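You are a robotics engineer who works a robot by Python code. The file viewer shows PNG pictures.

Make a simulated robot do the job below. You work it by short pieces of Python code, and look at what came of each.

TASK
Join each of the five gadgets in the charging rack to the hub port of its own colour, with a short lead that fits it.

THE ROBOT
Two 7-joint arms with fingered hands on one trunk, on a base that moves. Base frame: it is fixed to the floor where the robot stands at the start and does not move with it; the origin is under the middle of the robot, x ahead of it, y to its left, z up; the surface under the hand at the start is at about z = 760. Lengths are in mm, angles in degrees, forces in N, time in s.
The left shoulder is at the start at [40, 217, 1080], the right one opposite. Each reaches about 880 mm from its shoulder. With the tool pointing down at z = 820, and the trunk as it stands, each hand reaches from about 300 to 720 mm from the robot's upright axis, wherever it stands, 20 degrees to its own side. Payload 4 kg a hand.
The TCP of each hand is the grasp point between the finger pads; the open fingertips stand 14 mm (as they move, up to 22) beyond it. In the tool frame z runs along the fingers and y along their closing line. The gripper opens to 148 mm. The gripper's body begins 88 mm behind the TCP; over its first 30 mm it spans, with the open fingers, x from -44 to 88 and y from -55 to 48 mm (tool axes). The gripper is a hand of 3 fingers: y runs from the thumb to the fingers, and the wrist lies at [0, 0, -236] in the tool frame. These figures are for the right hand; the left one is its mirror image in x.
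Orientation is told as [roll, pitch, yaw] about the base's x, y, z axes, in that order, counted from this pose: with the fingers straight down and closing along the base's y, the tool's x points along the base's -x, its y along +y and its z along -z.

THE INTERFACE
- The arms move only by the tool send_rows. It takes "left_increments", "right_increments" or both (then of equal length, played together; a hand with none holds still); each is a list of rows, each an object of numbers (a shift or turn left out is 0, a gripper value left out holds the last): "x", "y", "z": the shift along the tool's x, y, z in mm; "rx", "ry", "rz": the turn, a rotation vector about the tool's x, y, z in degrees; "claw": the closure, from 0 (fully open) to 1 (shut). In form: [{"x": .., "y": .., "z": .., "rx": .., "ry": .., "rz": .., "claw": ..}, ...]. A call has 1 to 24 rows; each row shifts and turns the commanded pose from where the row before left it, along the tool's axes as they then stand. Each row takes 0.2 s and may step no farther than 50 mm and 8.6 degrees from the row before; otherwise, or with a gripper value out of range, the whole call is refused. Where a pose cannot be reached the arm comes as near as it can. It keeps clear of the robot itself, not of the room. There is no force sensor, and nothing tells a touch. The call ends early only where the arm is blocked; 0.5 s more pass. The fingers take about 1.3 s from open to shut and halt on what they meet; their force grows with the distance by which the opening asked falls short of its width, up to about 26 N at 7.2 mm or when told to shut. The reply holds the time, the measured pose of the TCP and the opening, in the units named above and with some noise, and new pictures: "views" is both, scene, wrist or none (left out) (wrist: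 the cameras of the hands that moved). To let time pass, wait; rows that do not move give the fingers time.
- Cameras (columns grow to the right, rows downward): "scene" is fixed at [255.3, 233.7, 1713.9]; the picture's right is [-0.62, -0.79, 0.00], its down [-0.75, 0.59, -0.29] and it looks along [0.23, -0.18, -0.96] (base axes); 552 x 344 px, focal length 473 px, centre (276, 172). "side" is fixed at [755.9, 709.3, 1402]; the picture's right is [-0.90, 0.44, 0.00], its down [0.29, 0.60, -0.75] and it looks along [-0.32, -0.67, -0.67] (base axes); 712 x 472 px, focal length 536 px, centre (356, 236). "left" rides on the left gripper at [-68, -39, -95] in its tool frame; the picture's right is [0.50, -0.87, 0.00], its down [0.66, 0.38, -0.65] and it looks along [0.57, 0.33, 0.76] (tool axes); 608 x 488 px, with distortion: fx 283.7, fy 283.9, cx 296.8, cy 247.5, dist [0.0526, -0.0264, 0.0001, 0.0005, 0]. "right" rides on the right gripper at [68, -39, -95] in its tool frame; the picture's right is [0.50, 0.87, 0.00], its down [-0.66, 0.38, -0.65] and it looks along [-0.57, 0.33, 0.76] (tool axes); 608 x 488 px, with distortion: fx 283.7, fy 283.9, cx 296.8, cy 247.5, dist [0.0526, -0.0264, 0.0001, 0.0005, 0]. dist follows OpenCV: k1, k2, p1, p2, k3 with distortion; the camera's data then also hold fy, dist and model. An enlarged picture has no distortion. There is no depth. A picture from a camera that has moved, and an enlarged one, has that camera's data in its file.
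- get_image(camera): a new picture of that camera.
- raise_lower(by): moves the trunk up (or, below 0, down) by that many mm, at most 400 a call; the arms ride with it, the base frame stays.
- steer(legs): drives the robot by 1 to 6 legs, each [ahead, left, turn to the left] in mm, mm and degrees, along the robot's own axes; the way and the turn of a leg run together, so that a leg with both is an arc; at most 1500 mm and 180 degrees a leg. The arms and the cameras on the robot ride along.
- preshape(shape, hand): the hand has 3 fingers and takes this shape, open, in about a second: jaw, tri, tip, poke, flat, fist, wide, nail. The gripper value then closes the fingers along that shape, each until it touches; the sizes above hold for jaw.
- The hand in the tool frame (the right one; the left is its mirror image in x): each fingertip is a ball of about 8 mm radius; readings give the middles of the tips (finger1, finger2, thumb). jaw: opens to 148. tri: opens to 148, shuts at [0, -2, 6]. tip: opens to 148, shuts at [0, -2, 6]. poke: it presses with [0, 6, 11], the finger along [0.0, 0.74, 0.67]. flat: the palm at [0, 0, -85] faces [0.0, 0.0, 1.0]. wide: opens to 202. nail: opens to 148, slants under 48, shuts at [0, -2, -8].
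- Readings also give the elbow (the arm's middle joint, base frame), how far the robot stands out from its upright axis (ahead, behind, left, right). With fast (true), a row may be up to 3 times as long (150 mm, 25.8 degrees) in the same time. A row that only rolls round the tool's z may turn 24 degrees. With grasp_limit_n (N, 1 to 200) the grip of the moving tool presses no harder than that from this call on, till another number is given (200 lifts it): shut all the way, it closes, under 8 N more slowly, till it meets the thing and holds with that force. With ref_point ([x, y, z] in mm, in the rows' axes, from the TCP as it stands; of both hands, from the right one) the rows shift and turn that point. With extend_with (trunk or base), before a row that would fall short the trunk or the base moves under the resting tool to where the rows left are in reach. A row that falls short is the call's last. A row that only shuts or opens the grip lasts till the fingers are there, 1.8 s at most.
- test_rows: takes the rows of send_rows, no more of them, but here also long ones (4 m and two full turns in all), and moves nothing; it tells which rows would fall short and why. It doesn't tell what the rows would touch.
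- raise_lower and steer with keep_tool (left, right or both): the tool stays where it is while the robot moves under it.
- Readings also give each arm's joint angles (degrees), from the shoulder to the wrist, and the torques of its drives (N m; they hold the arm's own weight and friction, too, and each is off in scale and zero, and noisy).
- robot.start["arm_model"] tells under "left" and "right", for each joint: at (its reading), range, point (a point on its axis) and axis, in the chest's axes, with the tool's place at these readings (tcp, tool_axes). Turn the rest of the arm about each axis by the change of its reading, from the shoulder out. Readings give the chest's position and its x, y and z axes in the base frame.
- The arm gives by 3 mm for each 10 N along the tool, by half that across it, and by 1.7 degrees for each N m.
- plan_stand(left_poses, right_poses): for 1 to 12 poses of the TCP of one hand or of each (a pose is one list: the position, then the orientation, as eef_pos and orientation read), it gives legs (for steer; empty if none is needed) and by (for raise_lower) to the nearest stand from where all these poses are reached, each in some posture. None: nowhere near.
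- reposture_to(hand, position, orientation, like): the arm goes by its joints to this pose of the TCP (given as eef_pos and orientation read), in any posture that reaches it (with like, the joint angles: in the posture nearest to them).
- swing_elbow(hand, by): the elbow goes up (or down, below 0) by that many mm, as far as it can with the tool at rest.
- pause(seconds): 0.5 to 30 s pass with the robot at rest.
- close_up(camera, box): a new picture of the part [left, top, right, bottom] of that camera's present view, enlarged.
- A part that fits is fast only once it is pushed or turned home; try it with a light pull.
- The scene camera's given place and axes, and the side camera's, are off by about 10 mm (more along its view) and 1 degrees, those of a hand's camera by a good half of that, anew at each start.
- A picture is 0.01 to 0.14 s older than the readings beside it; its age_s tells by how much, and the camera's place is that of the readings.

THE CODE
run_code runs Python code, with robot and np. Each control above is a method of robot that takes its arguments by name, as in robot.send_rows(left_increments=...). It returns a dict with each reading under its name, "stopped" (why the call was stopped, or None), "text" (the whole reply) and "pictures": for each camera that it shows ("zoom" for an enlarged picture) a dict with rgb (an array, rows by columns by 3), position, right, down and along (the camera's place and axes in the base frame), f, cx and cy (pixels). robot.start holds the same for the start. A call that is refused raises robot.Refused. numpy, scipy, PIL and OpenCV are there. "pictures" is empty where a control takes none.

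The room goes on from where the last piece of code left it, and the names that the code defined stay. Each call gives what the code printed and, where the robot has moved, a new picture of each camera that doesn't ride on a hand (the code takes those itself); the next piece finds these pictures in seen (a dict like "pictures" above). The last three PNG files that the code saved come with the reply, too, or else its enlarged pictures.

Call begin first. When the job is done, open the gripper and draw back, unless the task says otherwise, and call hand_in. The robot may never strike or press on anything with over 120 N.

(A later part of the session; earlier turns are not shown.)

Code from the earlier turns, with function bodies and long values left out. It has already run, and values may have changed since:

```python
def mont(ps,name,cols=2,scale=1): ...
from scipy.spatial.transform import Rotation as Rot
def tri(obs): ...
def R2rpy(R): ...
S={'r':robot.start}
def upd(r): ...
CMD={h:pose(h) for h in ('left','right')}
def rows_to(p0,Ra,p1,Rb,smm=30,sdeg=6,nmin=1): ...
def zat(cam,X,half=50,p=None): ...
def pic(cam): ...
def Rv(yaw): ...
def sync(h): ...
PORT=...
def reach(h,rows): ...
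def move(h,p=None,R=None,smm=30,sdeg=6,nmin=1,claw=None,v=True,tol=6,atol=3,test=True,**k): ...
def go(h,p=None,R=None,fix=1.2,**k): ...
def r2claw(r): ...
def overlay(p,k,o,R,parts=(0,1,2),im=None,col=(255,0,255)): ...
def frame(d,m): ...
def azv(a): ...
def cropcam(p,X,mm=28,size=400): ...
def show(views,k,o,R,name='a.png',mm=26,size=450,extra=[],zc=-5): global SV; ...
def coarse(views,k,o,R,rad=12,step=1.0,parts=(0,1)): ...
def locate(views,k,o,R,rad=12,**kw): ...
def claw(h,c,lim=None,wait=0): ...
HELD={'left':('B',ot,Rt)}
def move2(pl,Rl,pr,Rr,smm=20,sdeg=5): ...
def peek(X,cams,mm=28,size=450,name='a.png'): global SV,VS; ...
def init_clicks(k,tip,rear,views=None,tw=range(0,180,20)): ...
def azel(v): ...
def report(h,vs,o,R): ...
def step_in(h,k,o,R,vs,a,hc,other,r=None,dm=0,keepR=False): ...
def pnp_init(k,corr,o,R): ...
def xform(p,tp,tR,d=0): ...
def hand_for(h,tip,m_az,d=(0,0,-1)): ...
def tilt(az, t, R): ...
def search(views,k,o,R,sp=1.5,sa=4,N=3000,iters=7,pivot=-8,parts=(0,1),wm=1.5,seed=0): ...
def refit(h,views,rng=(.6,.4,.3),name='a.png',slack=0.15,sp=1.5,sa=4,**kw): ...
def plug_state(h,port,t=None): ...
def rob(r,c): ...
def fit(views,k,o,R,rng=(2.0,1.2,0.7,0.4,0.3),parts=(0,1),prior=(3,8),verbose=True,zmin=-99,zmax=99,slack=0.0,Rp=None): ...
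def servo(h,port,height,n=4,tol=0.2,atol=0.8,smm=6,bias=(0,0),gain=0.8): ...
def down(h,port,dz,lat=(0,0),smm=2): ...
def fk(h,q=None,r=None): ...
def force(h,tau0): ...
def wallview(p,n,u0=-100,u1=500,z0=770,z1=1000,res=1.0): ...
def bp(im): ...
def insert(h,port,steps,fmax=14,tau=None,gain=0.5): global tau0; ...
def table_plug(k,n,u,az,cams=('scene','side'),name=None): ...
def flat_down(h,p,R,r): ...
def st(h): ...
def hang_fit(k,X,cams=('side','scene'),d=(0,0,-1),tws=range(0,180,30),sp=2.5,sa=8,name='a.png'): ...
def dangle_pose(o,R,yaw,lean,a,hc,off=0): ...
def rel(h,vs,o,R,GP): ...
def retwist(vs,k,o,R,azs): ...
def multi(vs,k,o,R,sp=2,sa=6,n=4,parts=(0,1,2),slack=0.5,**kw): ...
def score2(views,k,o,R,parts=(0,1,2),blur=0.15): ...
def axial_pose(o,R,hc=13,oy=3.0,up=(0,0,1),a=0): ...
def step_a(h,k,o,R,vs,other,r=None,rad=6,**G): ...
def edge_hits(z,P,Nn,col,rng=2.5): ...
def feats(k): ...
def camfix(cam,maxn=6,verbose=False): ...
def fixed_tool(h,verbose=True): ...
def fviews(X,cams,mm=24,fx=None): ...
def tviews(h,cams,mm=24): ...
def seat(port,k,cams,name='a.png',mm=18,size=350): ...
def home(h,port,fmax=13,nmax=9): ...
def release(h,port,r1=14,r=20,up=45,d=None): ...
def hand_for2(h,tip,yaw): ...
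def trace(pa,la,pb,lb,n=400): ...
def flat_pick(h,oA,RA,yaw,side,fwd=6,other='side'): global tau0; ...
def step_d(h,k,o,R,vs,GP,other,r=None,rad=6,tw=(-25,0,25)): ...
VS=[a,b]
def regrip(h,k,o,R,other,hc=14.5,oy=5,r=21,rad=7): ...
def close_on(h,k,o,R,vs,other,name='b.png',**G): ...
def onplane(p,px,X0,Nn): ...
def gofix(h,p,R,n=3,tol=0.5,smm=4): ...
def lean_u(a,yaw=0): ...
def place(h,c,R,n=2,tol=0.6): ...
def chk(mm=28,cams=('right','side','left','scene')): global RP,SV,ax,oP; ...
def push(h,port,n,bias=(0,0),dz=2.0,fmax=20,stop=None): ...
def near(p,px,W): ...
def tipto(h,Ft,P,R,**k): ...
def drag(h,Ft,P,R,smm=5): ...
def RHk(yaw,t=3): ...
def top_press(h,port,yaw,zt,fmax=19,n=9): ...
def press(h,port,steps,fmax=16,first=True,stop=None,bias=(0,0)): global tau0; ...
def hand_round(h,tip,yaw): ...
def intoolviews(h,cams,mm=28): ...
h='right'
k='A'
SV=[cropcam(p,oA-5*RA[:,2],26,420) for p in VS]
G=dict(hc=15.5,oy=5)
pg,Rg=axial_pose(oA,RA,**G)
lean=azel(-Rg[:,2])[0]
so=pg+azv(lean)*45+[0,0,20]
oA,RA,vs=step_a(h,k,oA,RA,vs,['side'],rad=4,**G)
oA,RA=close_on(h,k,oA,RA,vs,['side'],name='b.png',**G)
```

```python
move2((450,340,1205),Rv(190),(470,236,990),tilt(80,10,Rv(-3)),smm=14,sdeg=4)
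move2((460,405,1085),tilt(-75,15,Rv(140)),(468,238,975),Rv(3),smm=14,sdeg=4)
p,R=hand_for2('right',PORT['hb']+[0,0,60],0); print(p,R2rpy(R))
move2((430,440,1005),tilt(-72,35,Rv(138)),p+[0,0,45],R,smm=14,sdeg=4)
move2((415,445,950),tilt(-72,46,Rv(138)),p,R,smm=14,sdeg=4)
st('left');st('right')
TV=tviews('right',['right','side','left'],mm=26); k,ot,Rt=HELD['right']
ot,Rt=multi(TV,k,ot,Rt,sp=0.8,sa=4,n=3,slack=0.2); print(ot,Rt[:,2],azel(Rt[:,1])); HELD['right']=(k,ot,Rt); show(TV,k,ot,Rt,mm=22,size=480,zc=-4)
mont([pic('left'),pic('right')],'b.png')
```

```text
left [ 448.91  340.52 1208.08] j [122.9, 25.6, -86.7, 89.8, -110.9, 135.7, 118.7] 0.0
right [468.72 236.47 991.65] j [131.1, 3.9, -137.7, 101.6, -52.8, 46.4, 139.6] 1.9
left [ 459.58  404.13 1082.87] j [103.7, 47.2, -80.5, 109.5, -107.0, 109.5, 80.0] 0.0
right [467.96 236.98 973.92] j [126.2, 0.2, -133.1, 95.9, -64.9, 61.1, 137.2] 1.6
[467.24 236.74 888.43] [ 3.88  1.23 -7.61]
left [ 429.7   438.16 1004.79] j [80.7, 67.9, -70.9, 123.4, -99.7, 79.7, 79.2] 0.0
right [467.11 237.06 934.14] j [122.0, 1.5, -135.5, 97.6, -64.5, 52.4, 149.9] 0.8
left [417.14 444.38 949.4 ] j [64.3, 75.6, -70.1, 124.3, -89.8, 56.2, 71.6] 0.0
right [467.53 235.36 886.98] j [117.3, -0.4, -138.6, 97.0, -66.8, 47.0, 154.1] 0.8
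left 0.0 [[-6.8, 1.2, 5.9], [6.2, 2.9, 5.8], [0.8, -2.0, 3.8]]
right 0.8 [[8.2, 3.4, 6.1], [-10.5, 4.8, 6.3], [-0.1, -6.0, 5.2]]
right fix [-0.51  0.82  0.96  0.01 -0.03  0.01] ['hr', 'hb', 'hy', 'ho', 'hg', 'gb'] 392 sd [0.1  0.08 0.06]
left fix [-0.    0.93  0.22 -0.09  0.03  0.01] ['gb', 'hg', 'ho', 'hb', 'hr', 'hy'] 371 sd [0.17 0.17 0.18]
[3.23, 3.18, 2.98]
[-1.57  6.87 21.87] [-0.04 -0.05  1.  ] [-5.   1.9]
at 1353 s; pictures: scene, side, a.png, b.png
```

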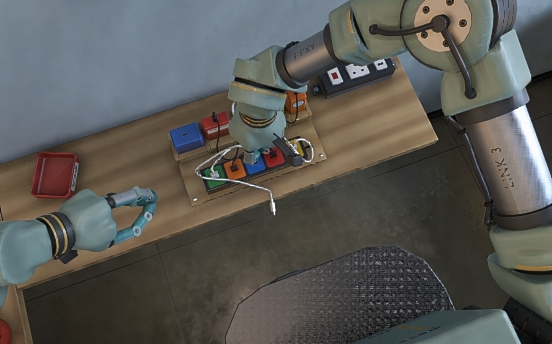

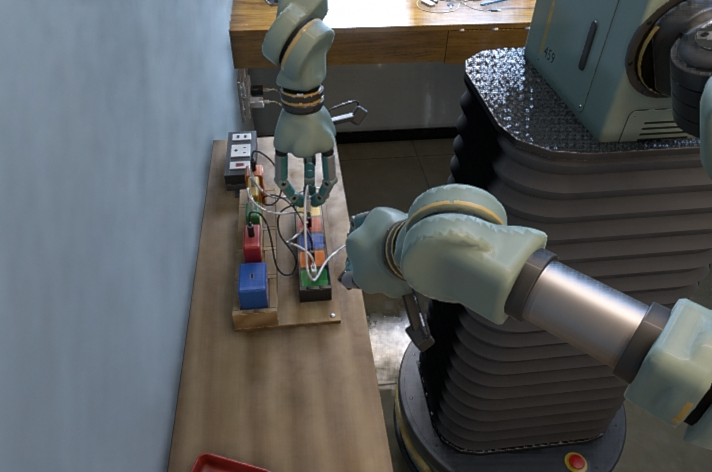

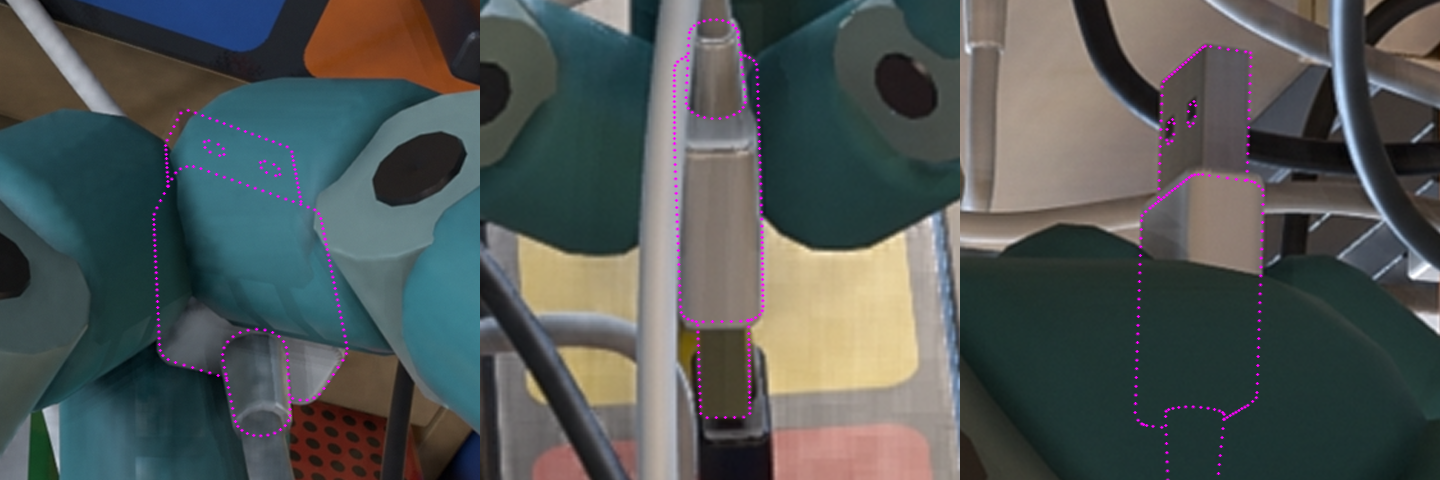

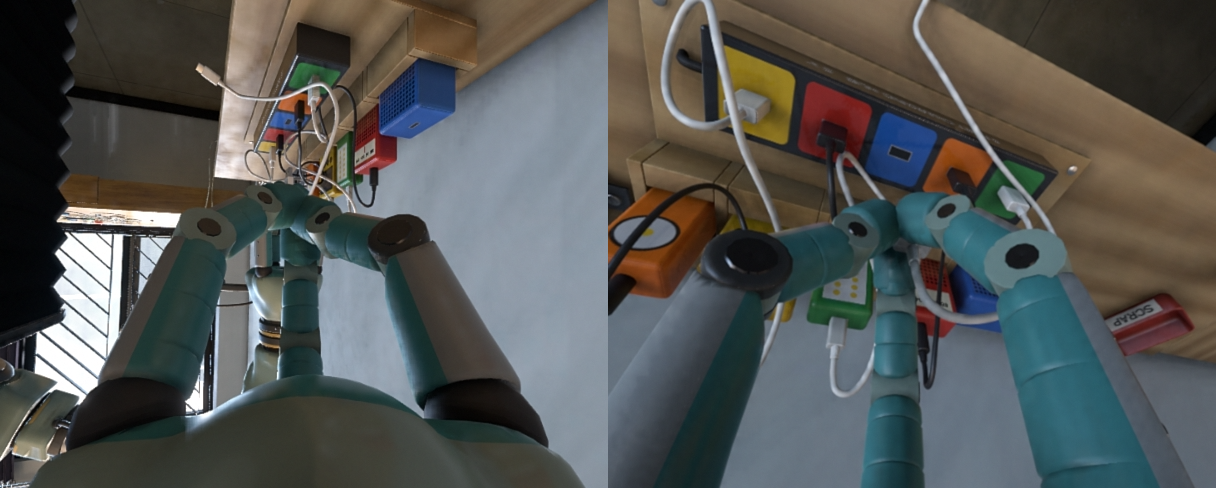

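```python
HELD.pop('left')
claw('left',r2claw(36),20)
sync('right')
move('right',(460,240,980),Rv(0),smm=10,v=False)
mont([zat('scene',(450,260,850),half=110),zat('side',(450,260,850),half=130)],'a.png')
move('right',(450,235,1100),Rv(0),smm=10)
mont([zat('scene',(450,260,850),half=110),zat('side',(450,260,850),half=130)],'b.png')
```

```text
left width 55.7 [[-31.5, 18.1, 6.5], [31.0, 17.8, 5.3], [0.2, -36.0, 6.3]]
right at [ 448.57  236.33 1101.05] err [-1.43  1.33  1.05] [-0.27 -0.19  0.1 ] j [138.7, 3.0, -127.5, 92.7, -59.4, 77.9, 128.3]
at 1361 s; pictures: scene, side, a.png, b.png
```

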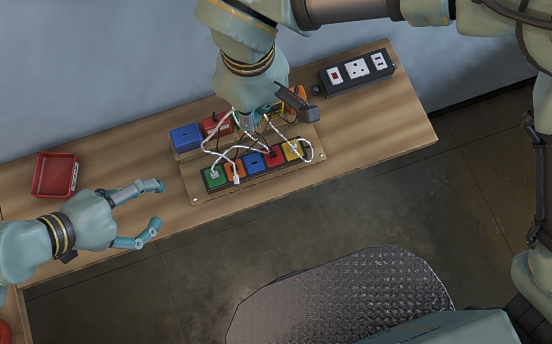

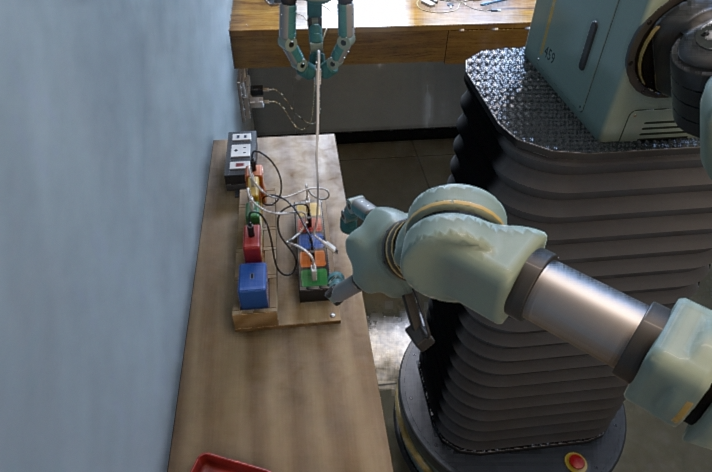

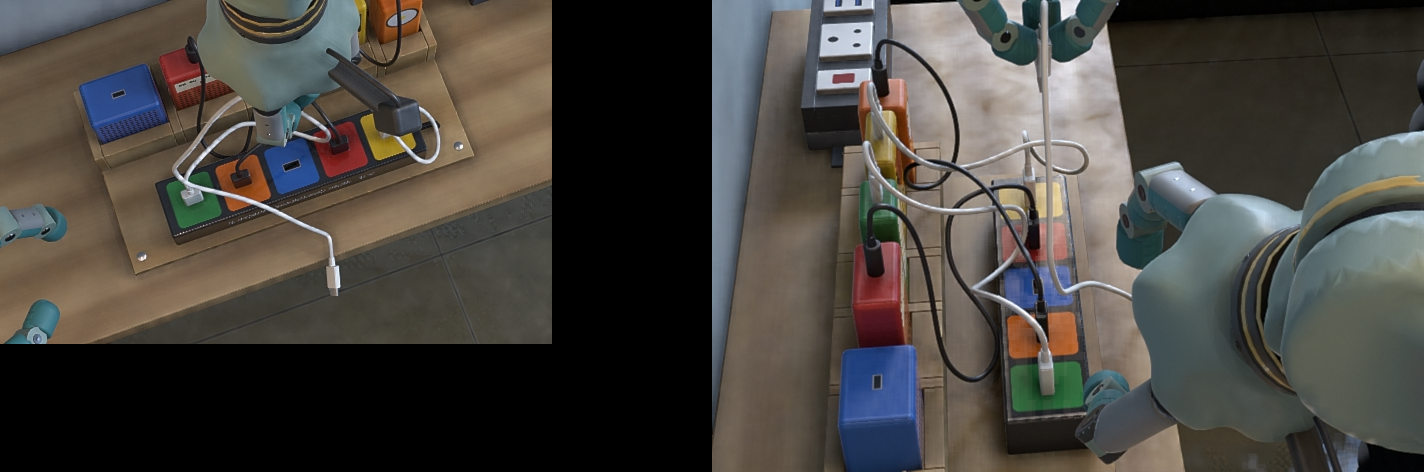

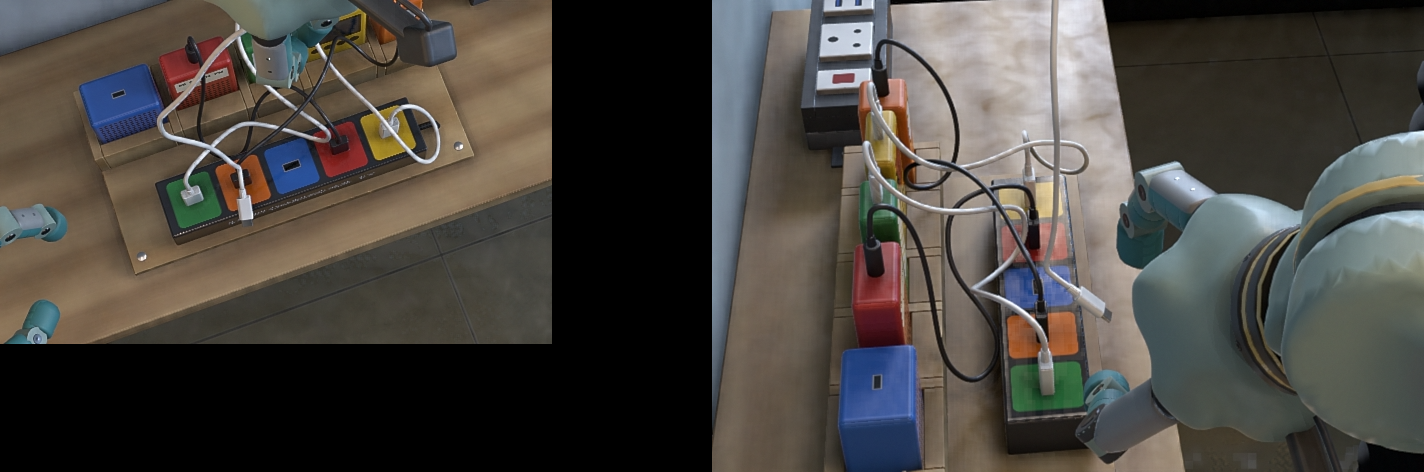

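```python
go('left',(425,470,1000),tilt(-75,50,Rv(170)))
sync('right')
move('right',(460,230,1200),Rv(30),smm=10,sdeg=3,v=False)
go('right',(480,235,1285),Rv(115),smm=6,sdeg=3)
upd(robot.pause(seconds=5)); st('right')
mont([pic('side'),pic('scene'),pic('left'),pic('right')],'a.png')
```

```text
left at [ 424.04  470.25 1001.29] err [-0.96  0.25  1.29] [ 0.3   0.14 -0.17] j [67.8, 77.8, -66.0, 118.3, -77.9, 64.7, 92.3]
right at [ 478.61  234.95 1285.92] err [-1.39 -0.05  0.92] [ 0.02 -0.09 -0.07] j [141.4, -2.0, -119.8, 52.8, -77.9, 127.0, -23.4]
right 1.0 [[7.8, 2.9, 6.2], [-10.8, 6.1, 6.0], [-0.1, -6.0, 5.2]]
at 1383 s; pictures: scene, side, a.png
```

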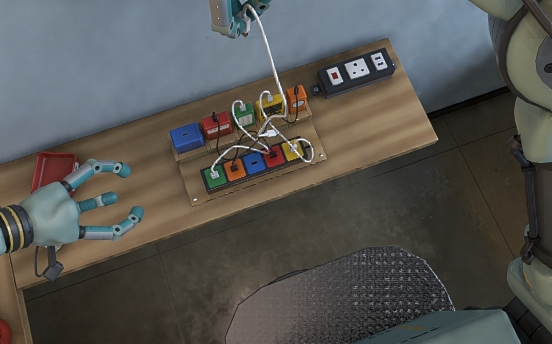

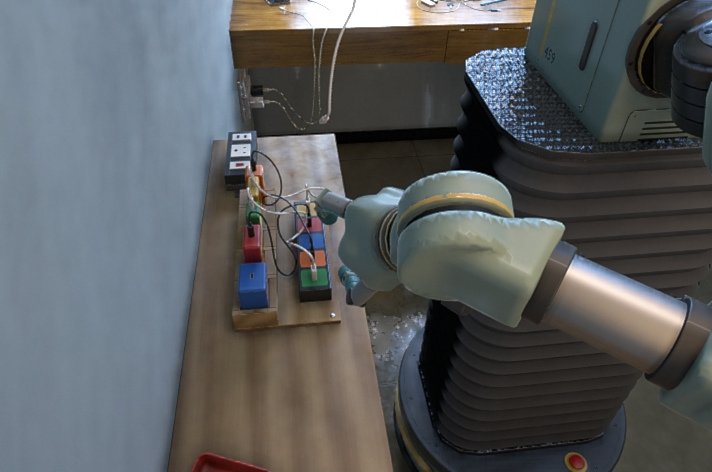

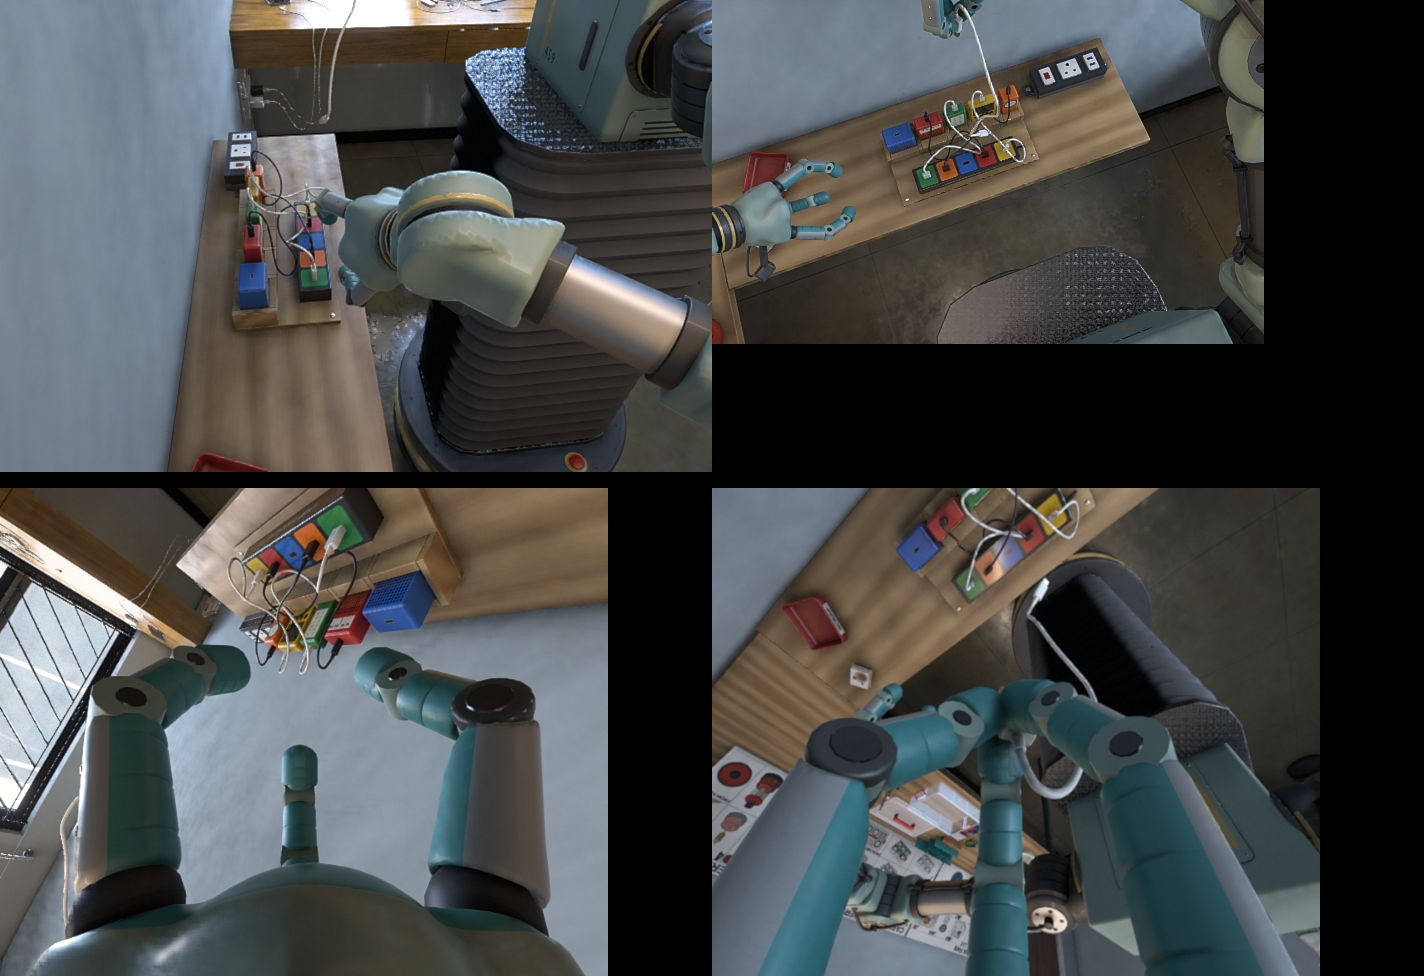

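```python
pr=pic('right'); pc=pic('scene'); ps=pic('side')
XC,er=tri([(ps,324,119),(pr,1040-712,590-488),(pc,271,133)]); print(XC,er)
peek(XC,['right','side','scene'],mm=32,size=500)
```

```text
[ 439.84  214.86 1007.29] [0.56, 0.8, 0.3]
at 1383 s; pictures: a.png
```

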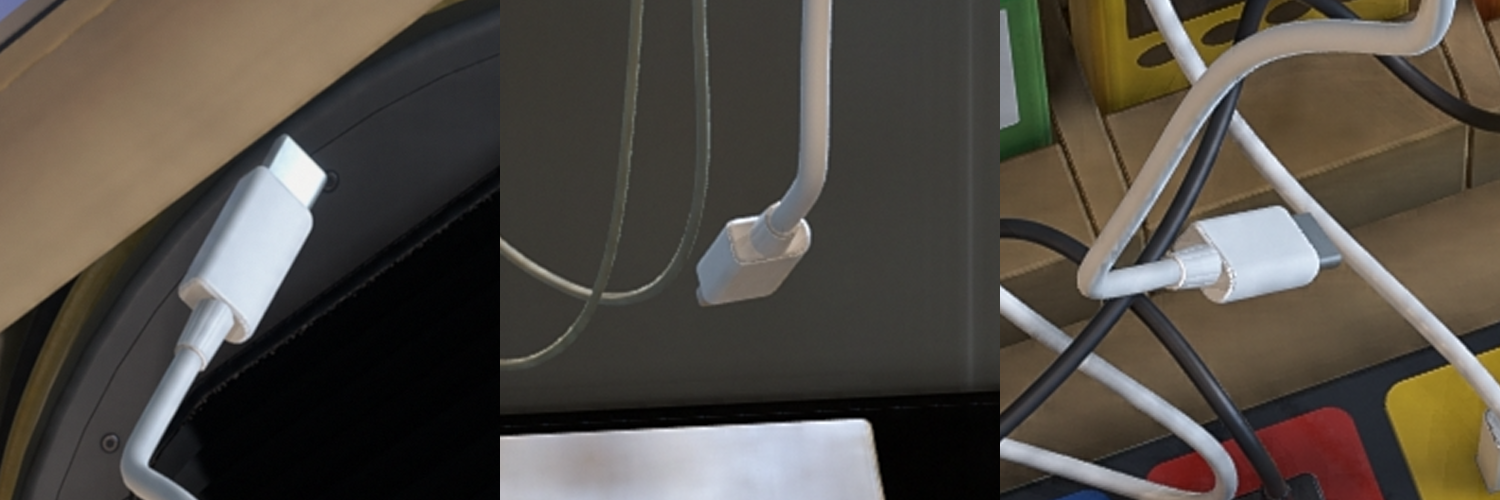

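```python
h='left'; k='C'
oC,RC=init_clicks('C',{0:(305,155),2:(325,240)},{0:(215,310),1:(268,240),2:(208,263)})
oC,RC=multi(VS,k,oC,RC,n=2,sp=1,sa=6); print(oC,'d',azel(RC[:,2]),'m',azel(RC[:,1]),'w',azel(RC[:,0])); show(VS,k,oC,RC,size=420)
```

```text
[442.29 203.85 995.35] [0.12, 0.12] [ 437.91  221.52 1012.57] [0.35, 0.17, 0.41] 25.05606234052525
[(np.float64(10.3), 80), (np.float64(10.2), 100), (np.float64(9.9), 120), (np.float64(6.9), 60)]
fit n [81, 91, 83] inl [0.59, 0.81, 0.55] sd [0.16 0.07 0.63 0.45 0.82 0.91] moved [-0.13  0.04  0.1 ] [-0.42  1.11  0.76] ('off', [[0.1, 0.0, -0.1], [0.2, -0.4, 0.1]])
[6.12, 6.11]
[ 441.08  209.38 1000.68] d [-75.2 -44.5] m [109.4 -45.5] w [-162.9    2.3]
at 1383 s; pictures: a.png
```

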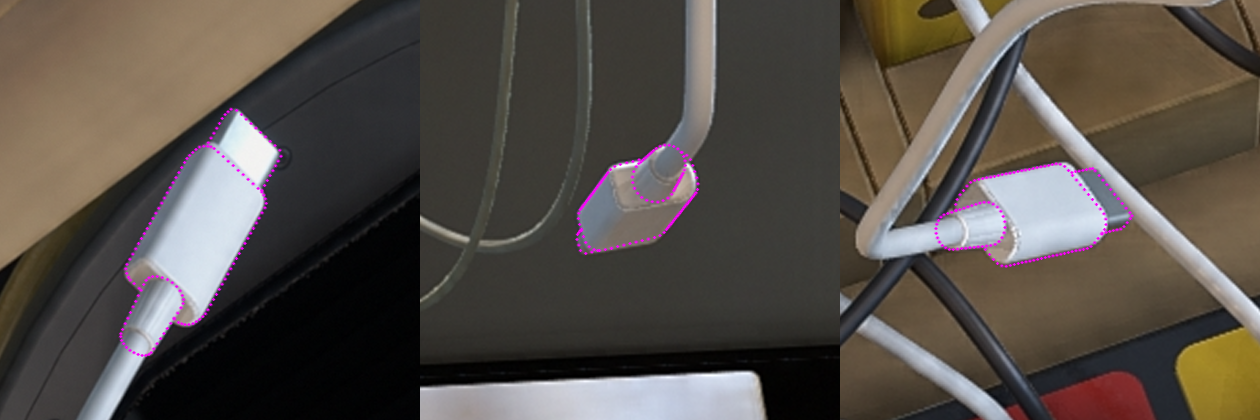

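```python
def axial_pose(o,R,hc=13,oy=3.0,up=(0,0,1),a=0,flat=False):
    v=R[:,1] if flat else R[:,0]
    w=v*np.sign(v@np.array(up,float)); Rt=frame(R[:,2],w)
    Rt=Rt@Rot.from_rotvec([-np.radians(a),0,0]).as_matrix()
    return o-R[:,2]*hc-w*oy-Rt[:,2]*6,Rt
G=dict(hc=13.0,oy=-0.5,flat=True)
pg,Rg=axial_pose(oC,RC,**G); print(pg,R2rpy(Rg),'cam',pg+Rg@[-68,-39,-95],'wrist',pg-236*Rg[:,2])
so=pg-45*Rg[:,2]-18*Rg[:,1]
go(h,so+[0,70,20],Rg,fix=5,v=False); go(h,so,Rg,smm=12)
upd(robot.pause(seconds=1.5))
vs=peek(oC,[h,'right','scene'],name=None,mm=30)
oC,RC=locate(vs,k,oC,RC,rad=6,slack=0.7); oC,RC=multi(vs,k,oC,RC,n=2,sp=1); print(oC,azel(RC[:,2]),azel(RC[:,0]))
oC,RC,vs=step_a(h,k,oC,RC,vs,['scene','right'],r=21,**G)
```

```text
[ 437.72  222.15 1014.34] [  45.5    -2.29 -162.9 ] cam [ 346.3   293.53 1055.8 ] wrist [ 394.57  384.99 1179.62]
left at [ 425.73  264.41 1034.28] err [ 0.44 -0.71  1.25] [-0.21 -0.1  -0.01] j [82.3, 46.5, -70.9, 129.1, -110.5, 68.6, 172.3]
coarse [ 1.  0. -1.] 8.4
fit n [95, 80, 78] inl [0.92, 0.57, 0.37] sd [0.32 0.38 0.25 0.34 0.68 0.71] moved [-0.14  0.26  0.15] [ 1.17 -6.21 -4.77] ('off', [[-0.9, -0.1, 0.2], [-0.3, -0.7, -0.0]])
[4.48, 4.39]
[ 441.88  209.91 1000.09] [-74.1 -44.6] [-167.8   -3.7]
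coarse [ 1. -1. -1.] 7.5
fit n [99, 68, 67] inl [0.82, 0.56, 0.7] sd [0.35 0.35 0.22 0.34 0.65 0.67] moved [ 0.02  0.5  -0.14] [-0.38 -0.8  -0.23] ('off', [[0.4, -0.3, 0.2], [-0.3, 0.3, 0.1]])
[4.99, 4.96]
goal in tool axes [ 1.4  -0.31 -0.01] [ 0.12  0.24 -0.27]
at 1395 s; pictures: scene, side, a.png
```

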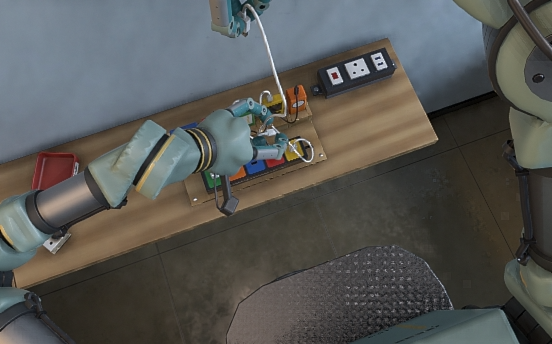

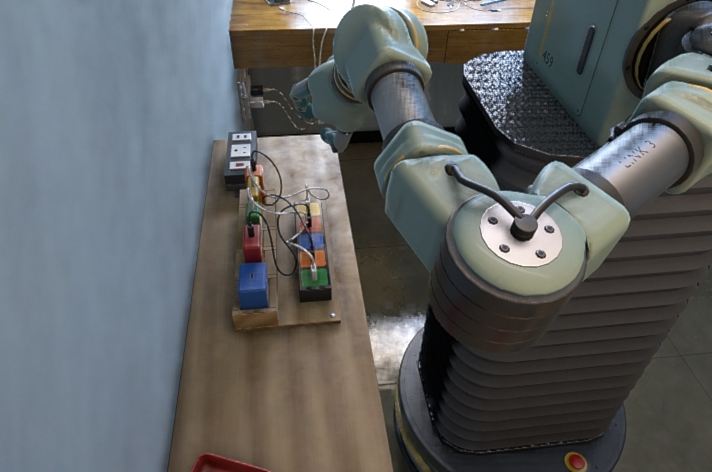

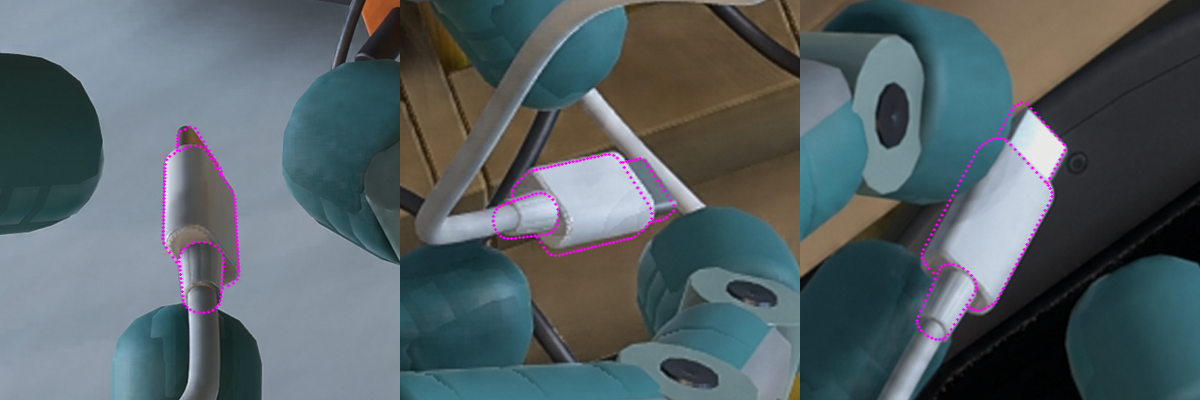

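```python
oC,RC=close_on(h,k,oC,RC,vs,['scene','right'],name='a.png',**G); print(azel(HELD[h][2][:,1])); st('right')
```

```text
left width 5.6 [[-7.8, 4.9, 4.3], [9.6, 5.9, 6.3], [-0.1, -10.2, 5.3]]
left width 5.9 [[-7.1, 4.2, 5.3], [9.2, 5.1, 4.7], [0.3, -8.4, 4.3]]
[2.0, 1.86, 1.79]
o [ 445.73  210.72 1001.27] d [-71.7 -41.9] m [115.4 -47.9] | tool [ 3.47 -0.57 17.61] rot [  0.2    3.89 108.18] | tips mid [  2.45  -0.98 -12.88]
[[ 10.99  -3.16 -12.46]
 [ -4.79  -7.38 -12.42]
 [  1.15   7.6  -13.76]] [0.04 0.05 1.  ]
[-101.7    3. ]
right 1.4 [[7.8, 2.9, 6.2], [-8.8, 6.8, 6.1], [-0.1, -6.0, 5.2]]
at 1400 s; pictures: scene, side, a.png
```

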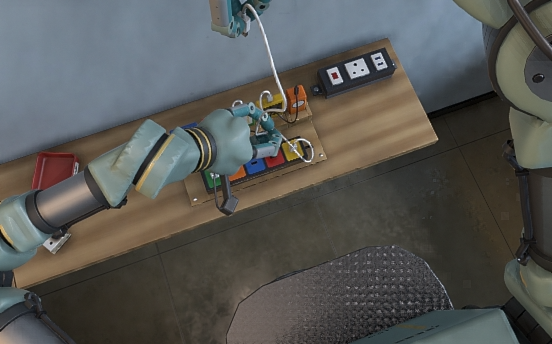

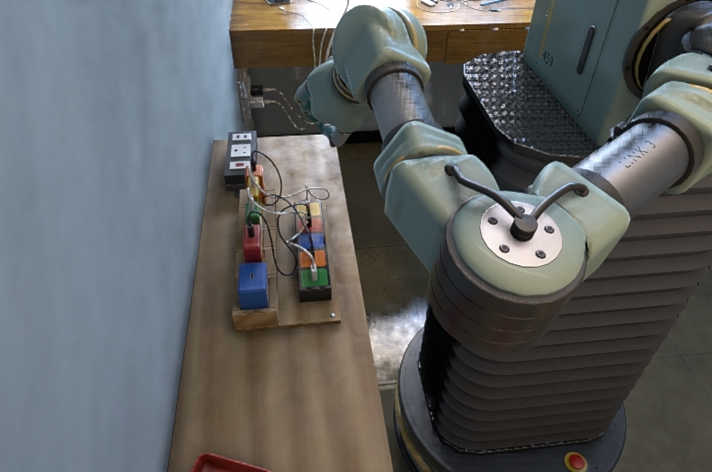

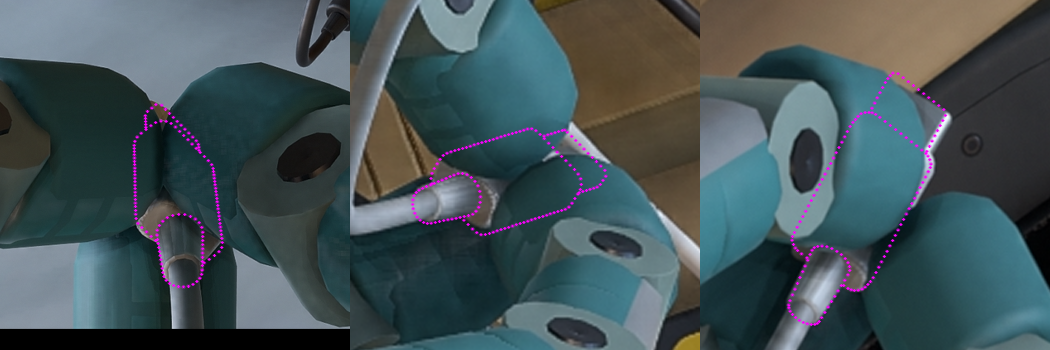

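```python
go('right',(478,215,1235),Rv(100),smm=10,sdeg=4,fix=5)
move2((445,260,1010),tilt(-75,35,Rv(188)),(478,185,1185),Rv(65),smm=12,sdeg=4)
move2((440,330,1005),tilt(-75,35,Rv(170)),(474,180,1090),Rv(25),smm=12,sdeg=4)
move2((432,390,990),tilt(-72,35,Rv(150)),(468,220,985),Rv(0),smm=12,sdeg=4)
st('left');st('right')
mont([pic('left'),pic('right'),zat('scene',(450,300,950),half=130),zat('side',(450,300,950),half=150)],'a.png')
```

```text
right at [ 477.84  216.03 1233.78] err [-0.16  1.03 -1.22] [-0.07 -0.05  0.36] j [139.9, 4.1, -118.1, 67.0, -74.6, 114.5, 3.2]
left [ 444.83  259.55 1011.17] j [89.6, 40.2, -79.8, 122.0, -110.9, 75.6, 159.5] 4.9
right [ 477.21  185.09 1183.87] j [138.5, 10.5, -120.1, 79.8, -72.3, 102.9, 47.0] 1.4
left [ 440.38  330.84 1004.64] j [88.9, 52.2, -80.1, 124.2, -104.8, 74.0, 131.4] 5.7
right [ 474.09  179.45 1092.37] j [134.0, 12.2, -124.9, 92.7, -69.6, 84.0, 99.6] 1.4
left [432.11 391.44 989.06] j [87.3, 62.0, -81.2, 125.6, -101.8, 72.5, 102.2] 4.9
right [470.06 219.61 983.55] j [125.8, 4.6, -130.0, 96.9, -69.7, 66.1, 139.2] 1.4
left 4.9 [[-8.4, 3.1, 4.3], [9.2, 5.1, 4.7], [-0.2, -8.4, 5.3]]
right 1.4 [[7.8, 2.9, 6.2], [-8.8, 6.8, 6.1], [-0.1, -6.0, 5.2]]
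at 1410 s; pictures: scene, side, a.png
```

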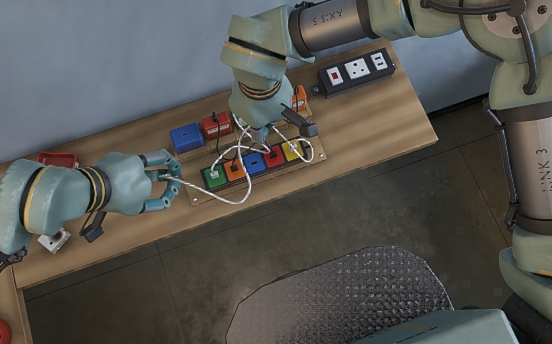

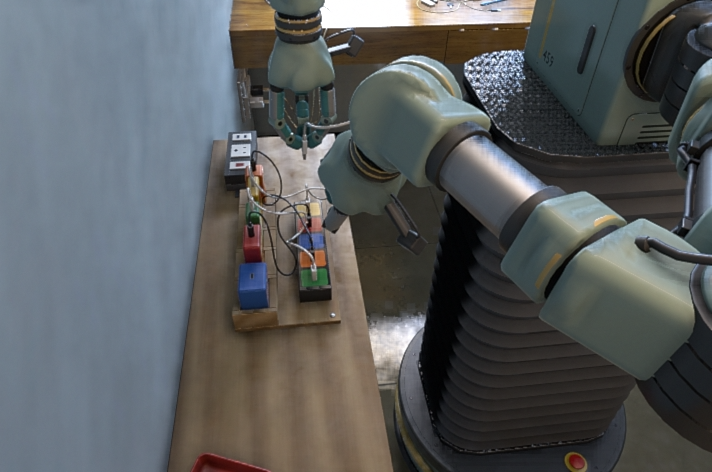

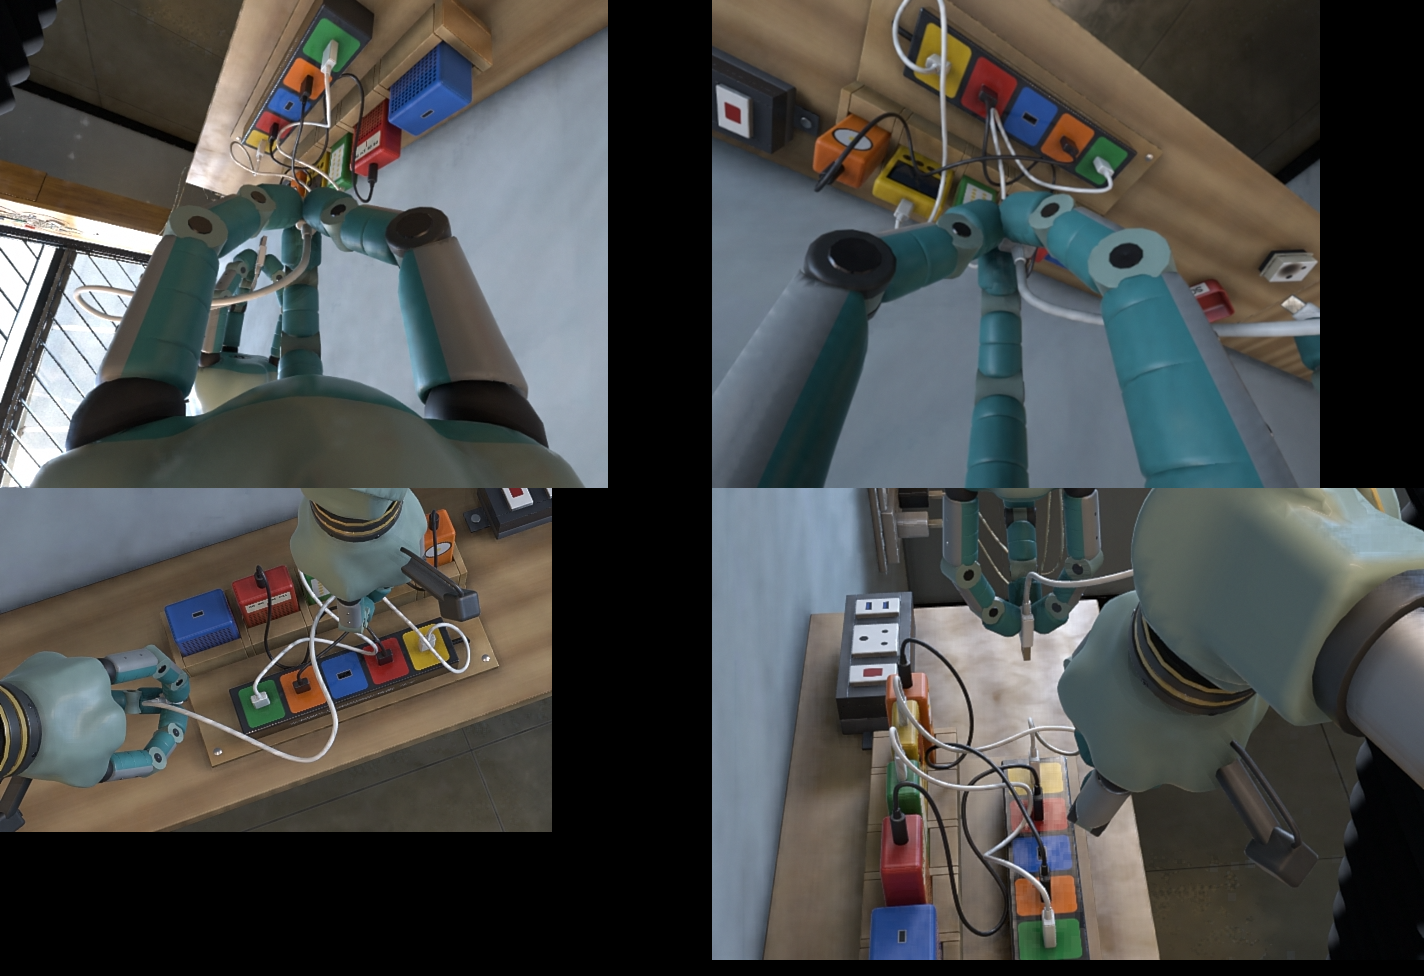

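```python
h='right'
p,R=hand_for2('right',PORT['hb']+[0,0,55],0); print(p,R2rpy(R))
move2((420,425,970),tilt(-72,42,Rv(142)),p+[0,0,45],R,smm=10,sdeg=4)
move2((412,435,950),tilt(-72,46,Rv(140)),p,R,smm=10,sdeg=4)
st('left');st('right')
TV=tviews('right',['right','side','left'],mm=26); k,ot,Rt=HELD['right']
ot,Rt=multi(TV,k,ot,Rt,sp=0.8,sa=4,n=3,slack=0.2); print(ot,Rt[:,2],azel(Rt[:,1])); HELD['right']=(k,ot,Rt); show(TV,k,ot,Rt,mm=22,size=480,zc=-4)
mont([pic('left'),pic('right')],'b.png')
```

```text
[466.68 235.39 885.2 ] [ 2.95  2.2  -4.85]
left [420.93 425.16 970.91] j [79.3, 72.1, -79.7, 126.9, -94.8, 60.6, 85.5] 5.6
right [464.49 234.88 930.9 ] j [119.4, 3.5, -131.2, 96.6, -70.5, 59.1, 147.6] 1.4
left [411.19 434.41 950.77] j [73.7, 75.5, -79.9, 126.4, -89.4, 53.4, 77.6] 5.2
right [470.56 238.07 886.31] j [114.5, 1.8, -133.6, 94.9, -72.8, 55.0, 150.6] 1.4
left 5.2 [[-8.4, 3.1, 4.3], [7.9, 3.3, 5.4], [-0.2, -8.4, 5.3]]
right 1.4 [[7.8, 2.9, 6.2], [-8.8, 6.8, 6.1], [-0.1, -6.0, 5.2]]
right fix [-1.49 -0.96  0.77 -0.04  0.01 -0.03] ['hr', 'hb', 'hy', 'ho', 'hg', 'gb'] 383 sd [0.1  0.08 0.06]
left fix [ 0.54  0.35 -0.17 -0.02  0.03 -0.01] ['hg', 'gb', 'ho', 'hb', 'hr', 'hy'] 397 sd [0.17 0.16 0.18]
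[3.36, 3.26, 3.21]
[-1.53  7.08 21.78] [-0.04 -0.06  1.  ] [-6.   2.2]
at 1414 s; pictures: scene, side, a.png, b.png
```

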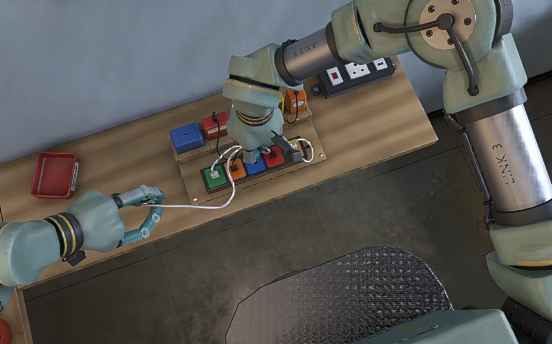

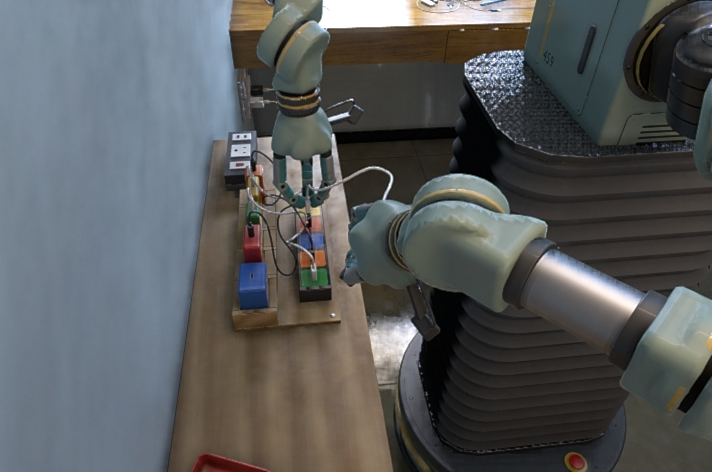

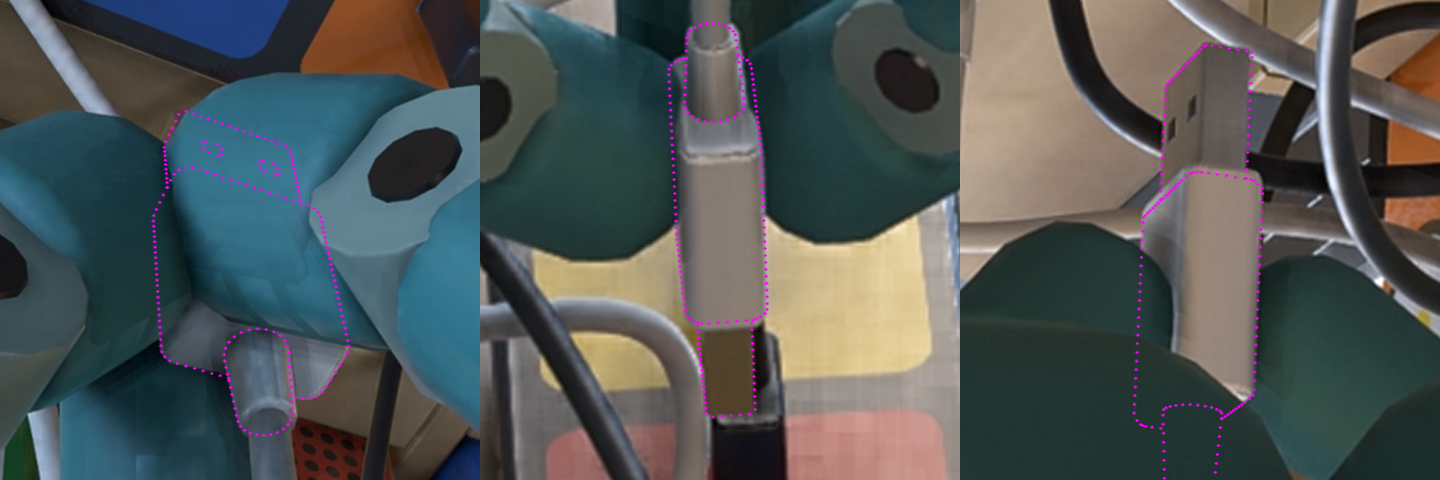

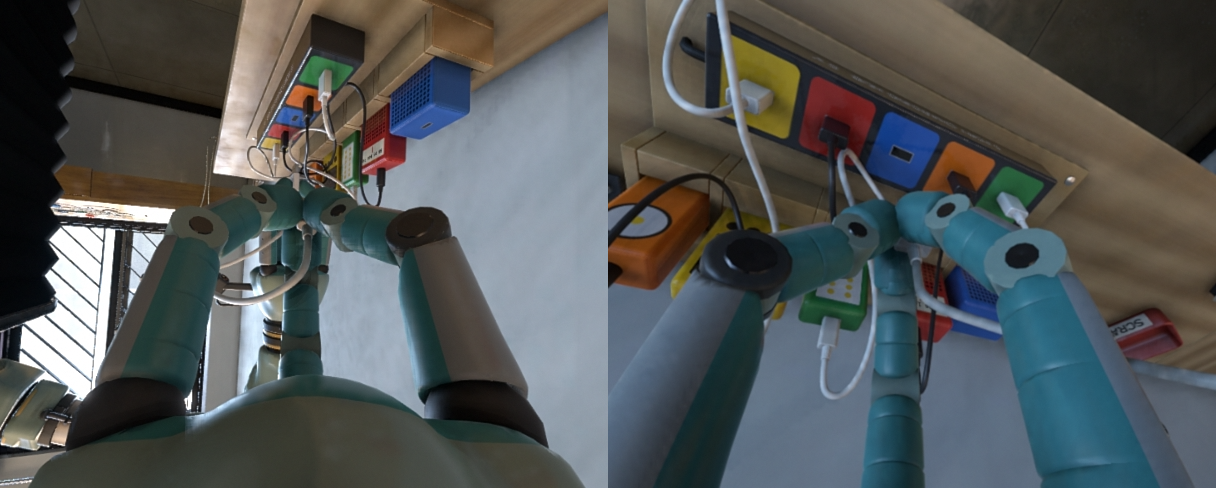

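```python
servo(h,'hb',28,n=2,smm=5)
servo(h,'hb',9,n=2,smm=4)
TV=tviews(h,['right','side','left'],mm=26); refit(h,TV,sp=0,prior=(0.3,0.8),parts=(0,1,2),name=None)
k,ot,Rt=HELD[h]; show(TV,k,ot,Rt,mm=24,size=480,zc=2); st(h)
mont([zat('left',PORT['hb']+[0,0,25],half=80),zat('side',PORT['hb']+[0,0,30],half=70)],'b.png')
```

```text
tip-port [ 2.51  1.63 56.9 ] ang [-0.55 -0.41  0.9 ]
 tip-port [-0.41  0.22 28.04] ang [ 0.29  0.11 -0.07]
 tip-port [-0.58  0.58 27.73] ang [ 0.29  0.11 -0.08]
 tip-port [-0.57  0.58 27.73] ang [ 0.29  0.11 -0.08]
 tip-port [0.39 0.5  9.98] ang [ 0.28  0.11 -0.09]
 tip-port [-0.16 -0.08  8.71] ang [ 0.26  0.03 -0.08]
right fix [ 0.26  0.74  0.54 -0.1   0.13 -0.02] ['hr', 'hb', 'hy', 'ho', 'hg', 'gb'] 284 sd [0.03 0.04 0.04]
left fix [ 0.51  0.37 -0.15 -0.02  0.03 -0.01] ['hg', 'gb', 'ho', 'hb', 'hr', 'hy'] 341 sd [0.16 0.16 0.18]
fit n [56, 111, 123] inl [0.8, 0.43, 0.84] sd [0.09 0.12 0.1  0.31 0.14 0.39] moved [ 0.12 -0.43 -0.23] [0.96 0.23 0.04] ('off', [[-0.1, 0.0, 0.0], [0.2, -0.1, -0.0]])
right held [-1.41  6.66 21.55] axis [-0.04 -0.07  1.  ] m [-6.   1.9] tip [-1.89  5.78 33.51]
right 1.4 [[7.6, 1.7, 6.6], [-10.3, 5.4, 5.1], [0.2, -4.9, 5.3]]
at 1419 s; pictures: scene, side, a.png, b.png
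```

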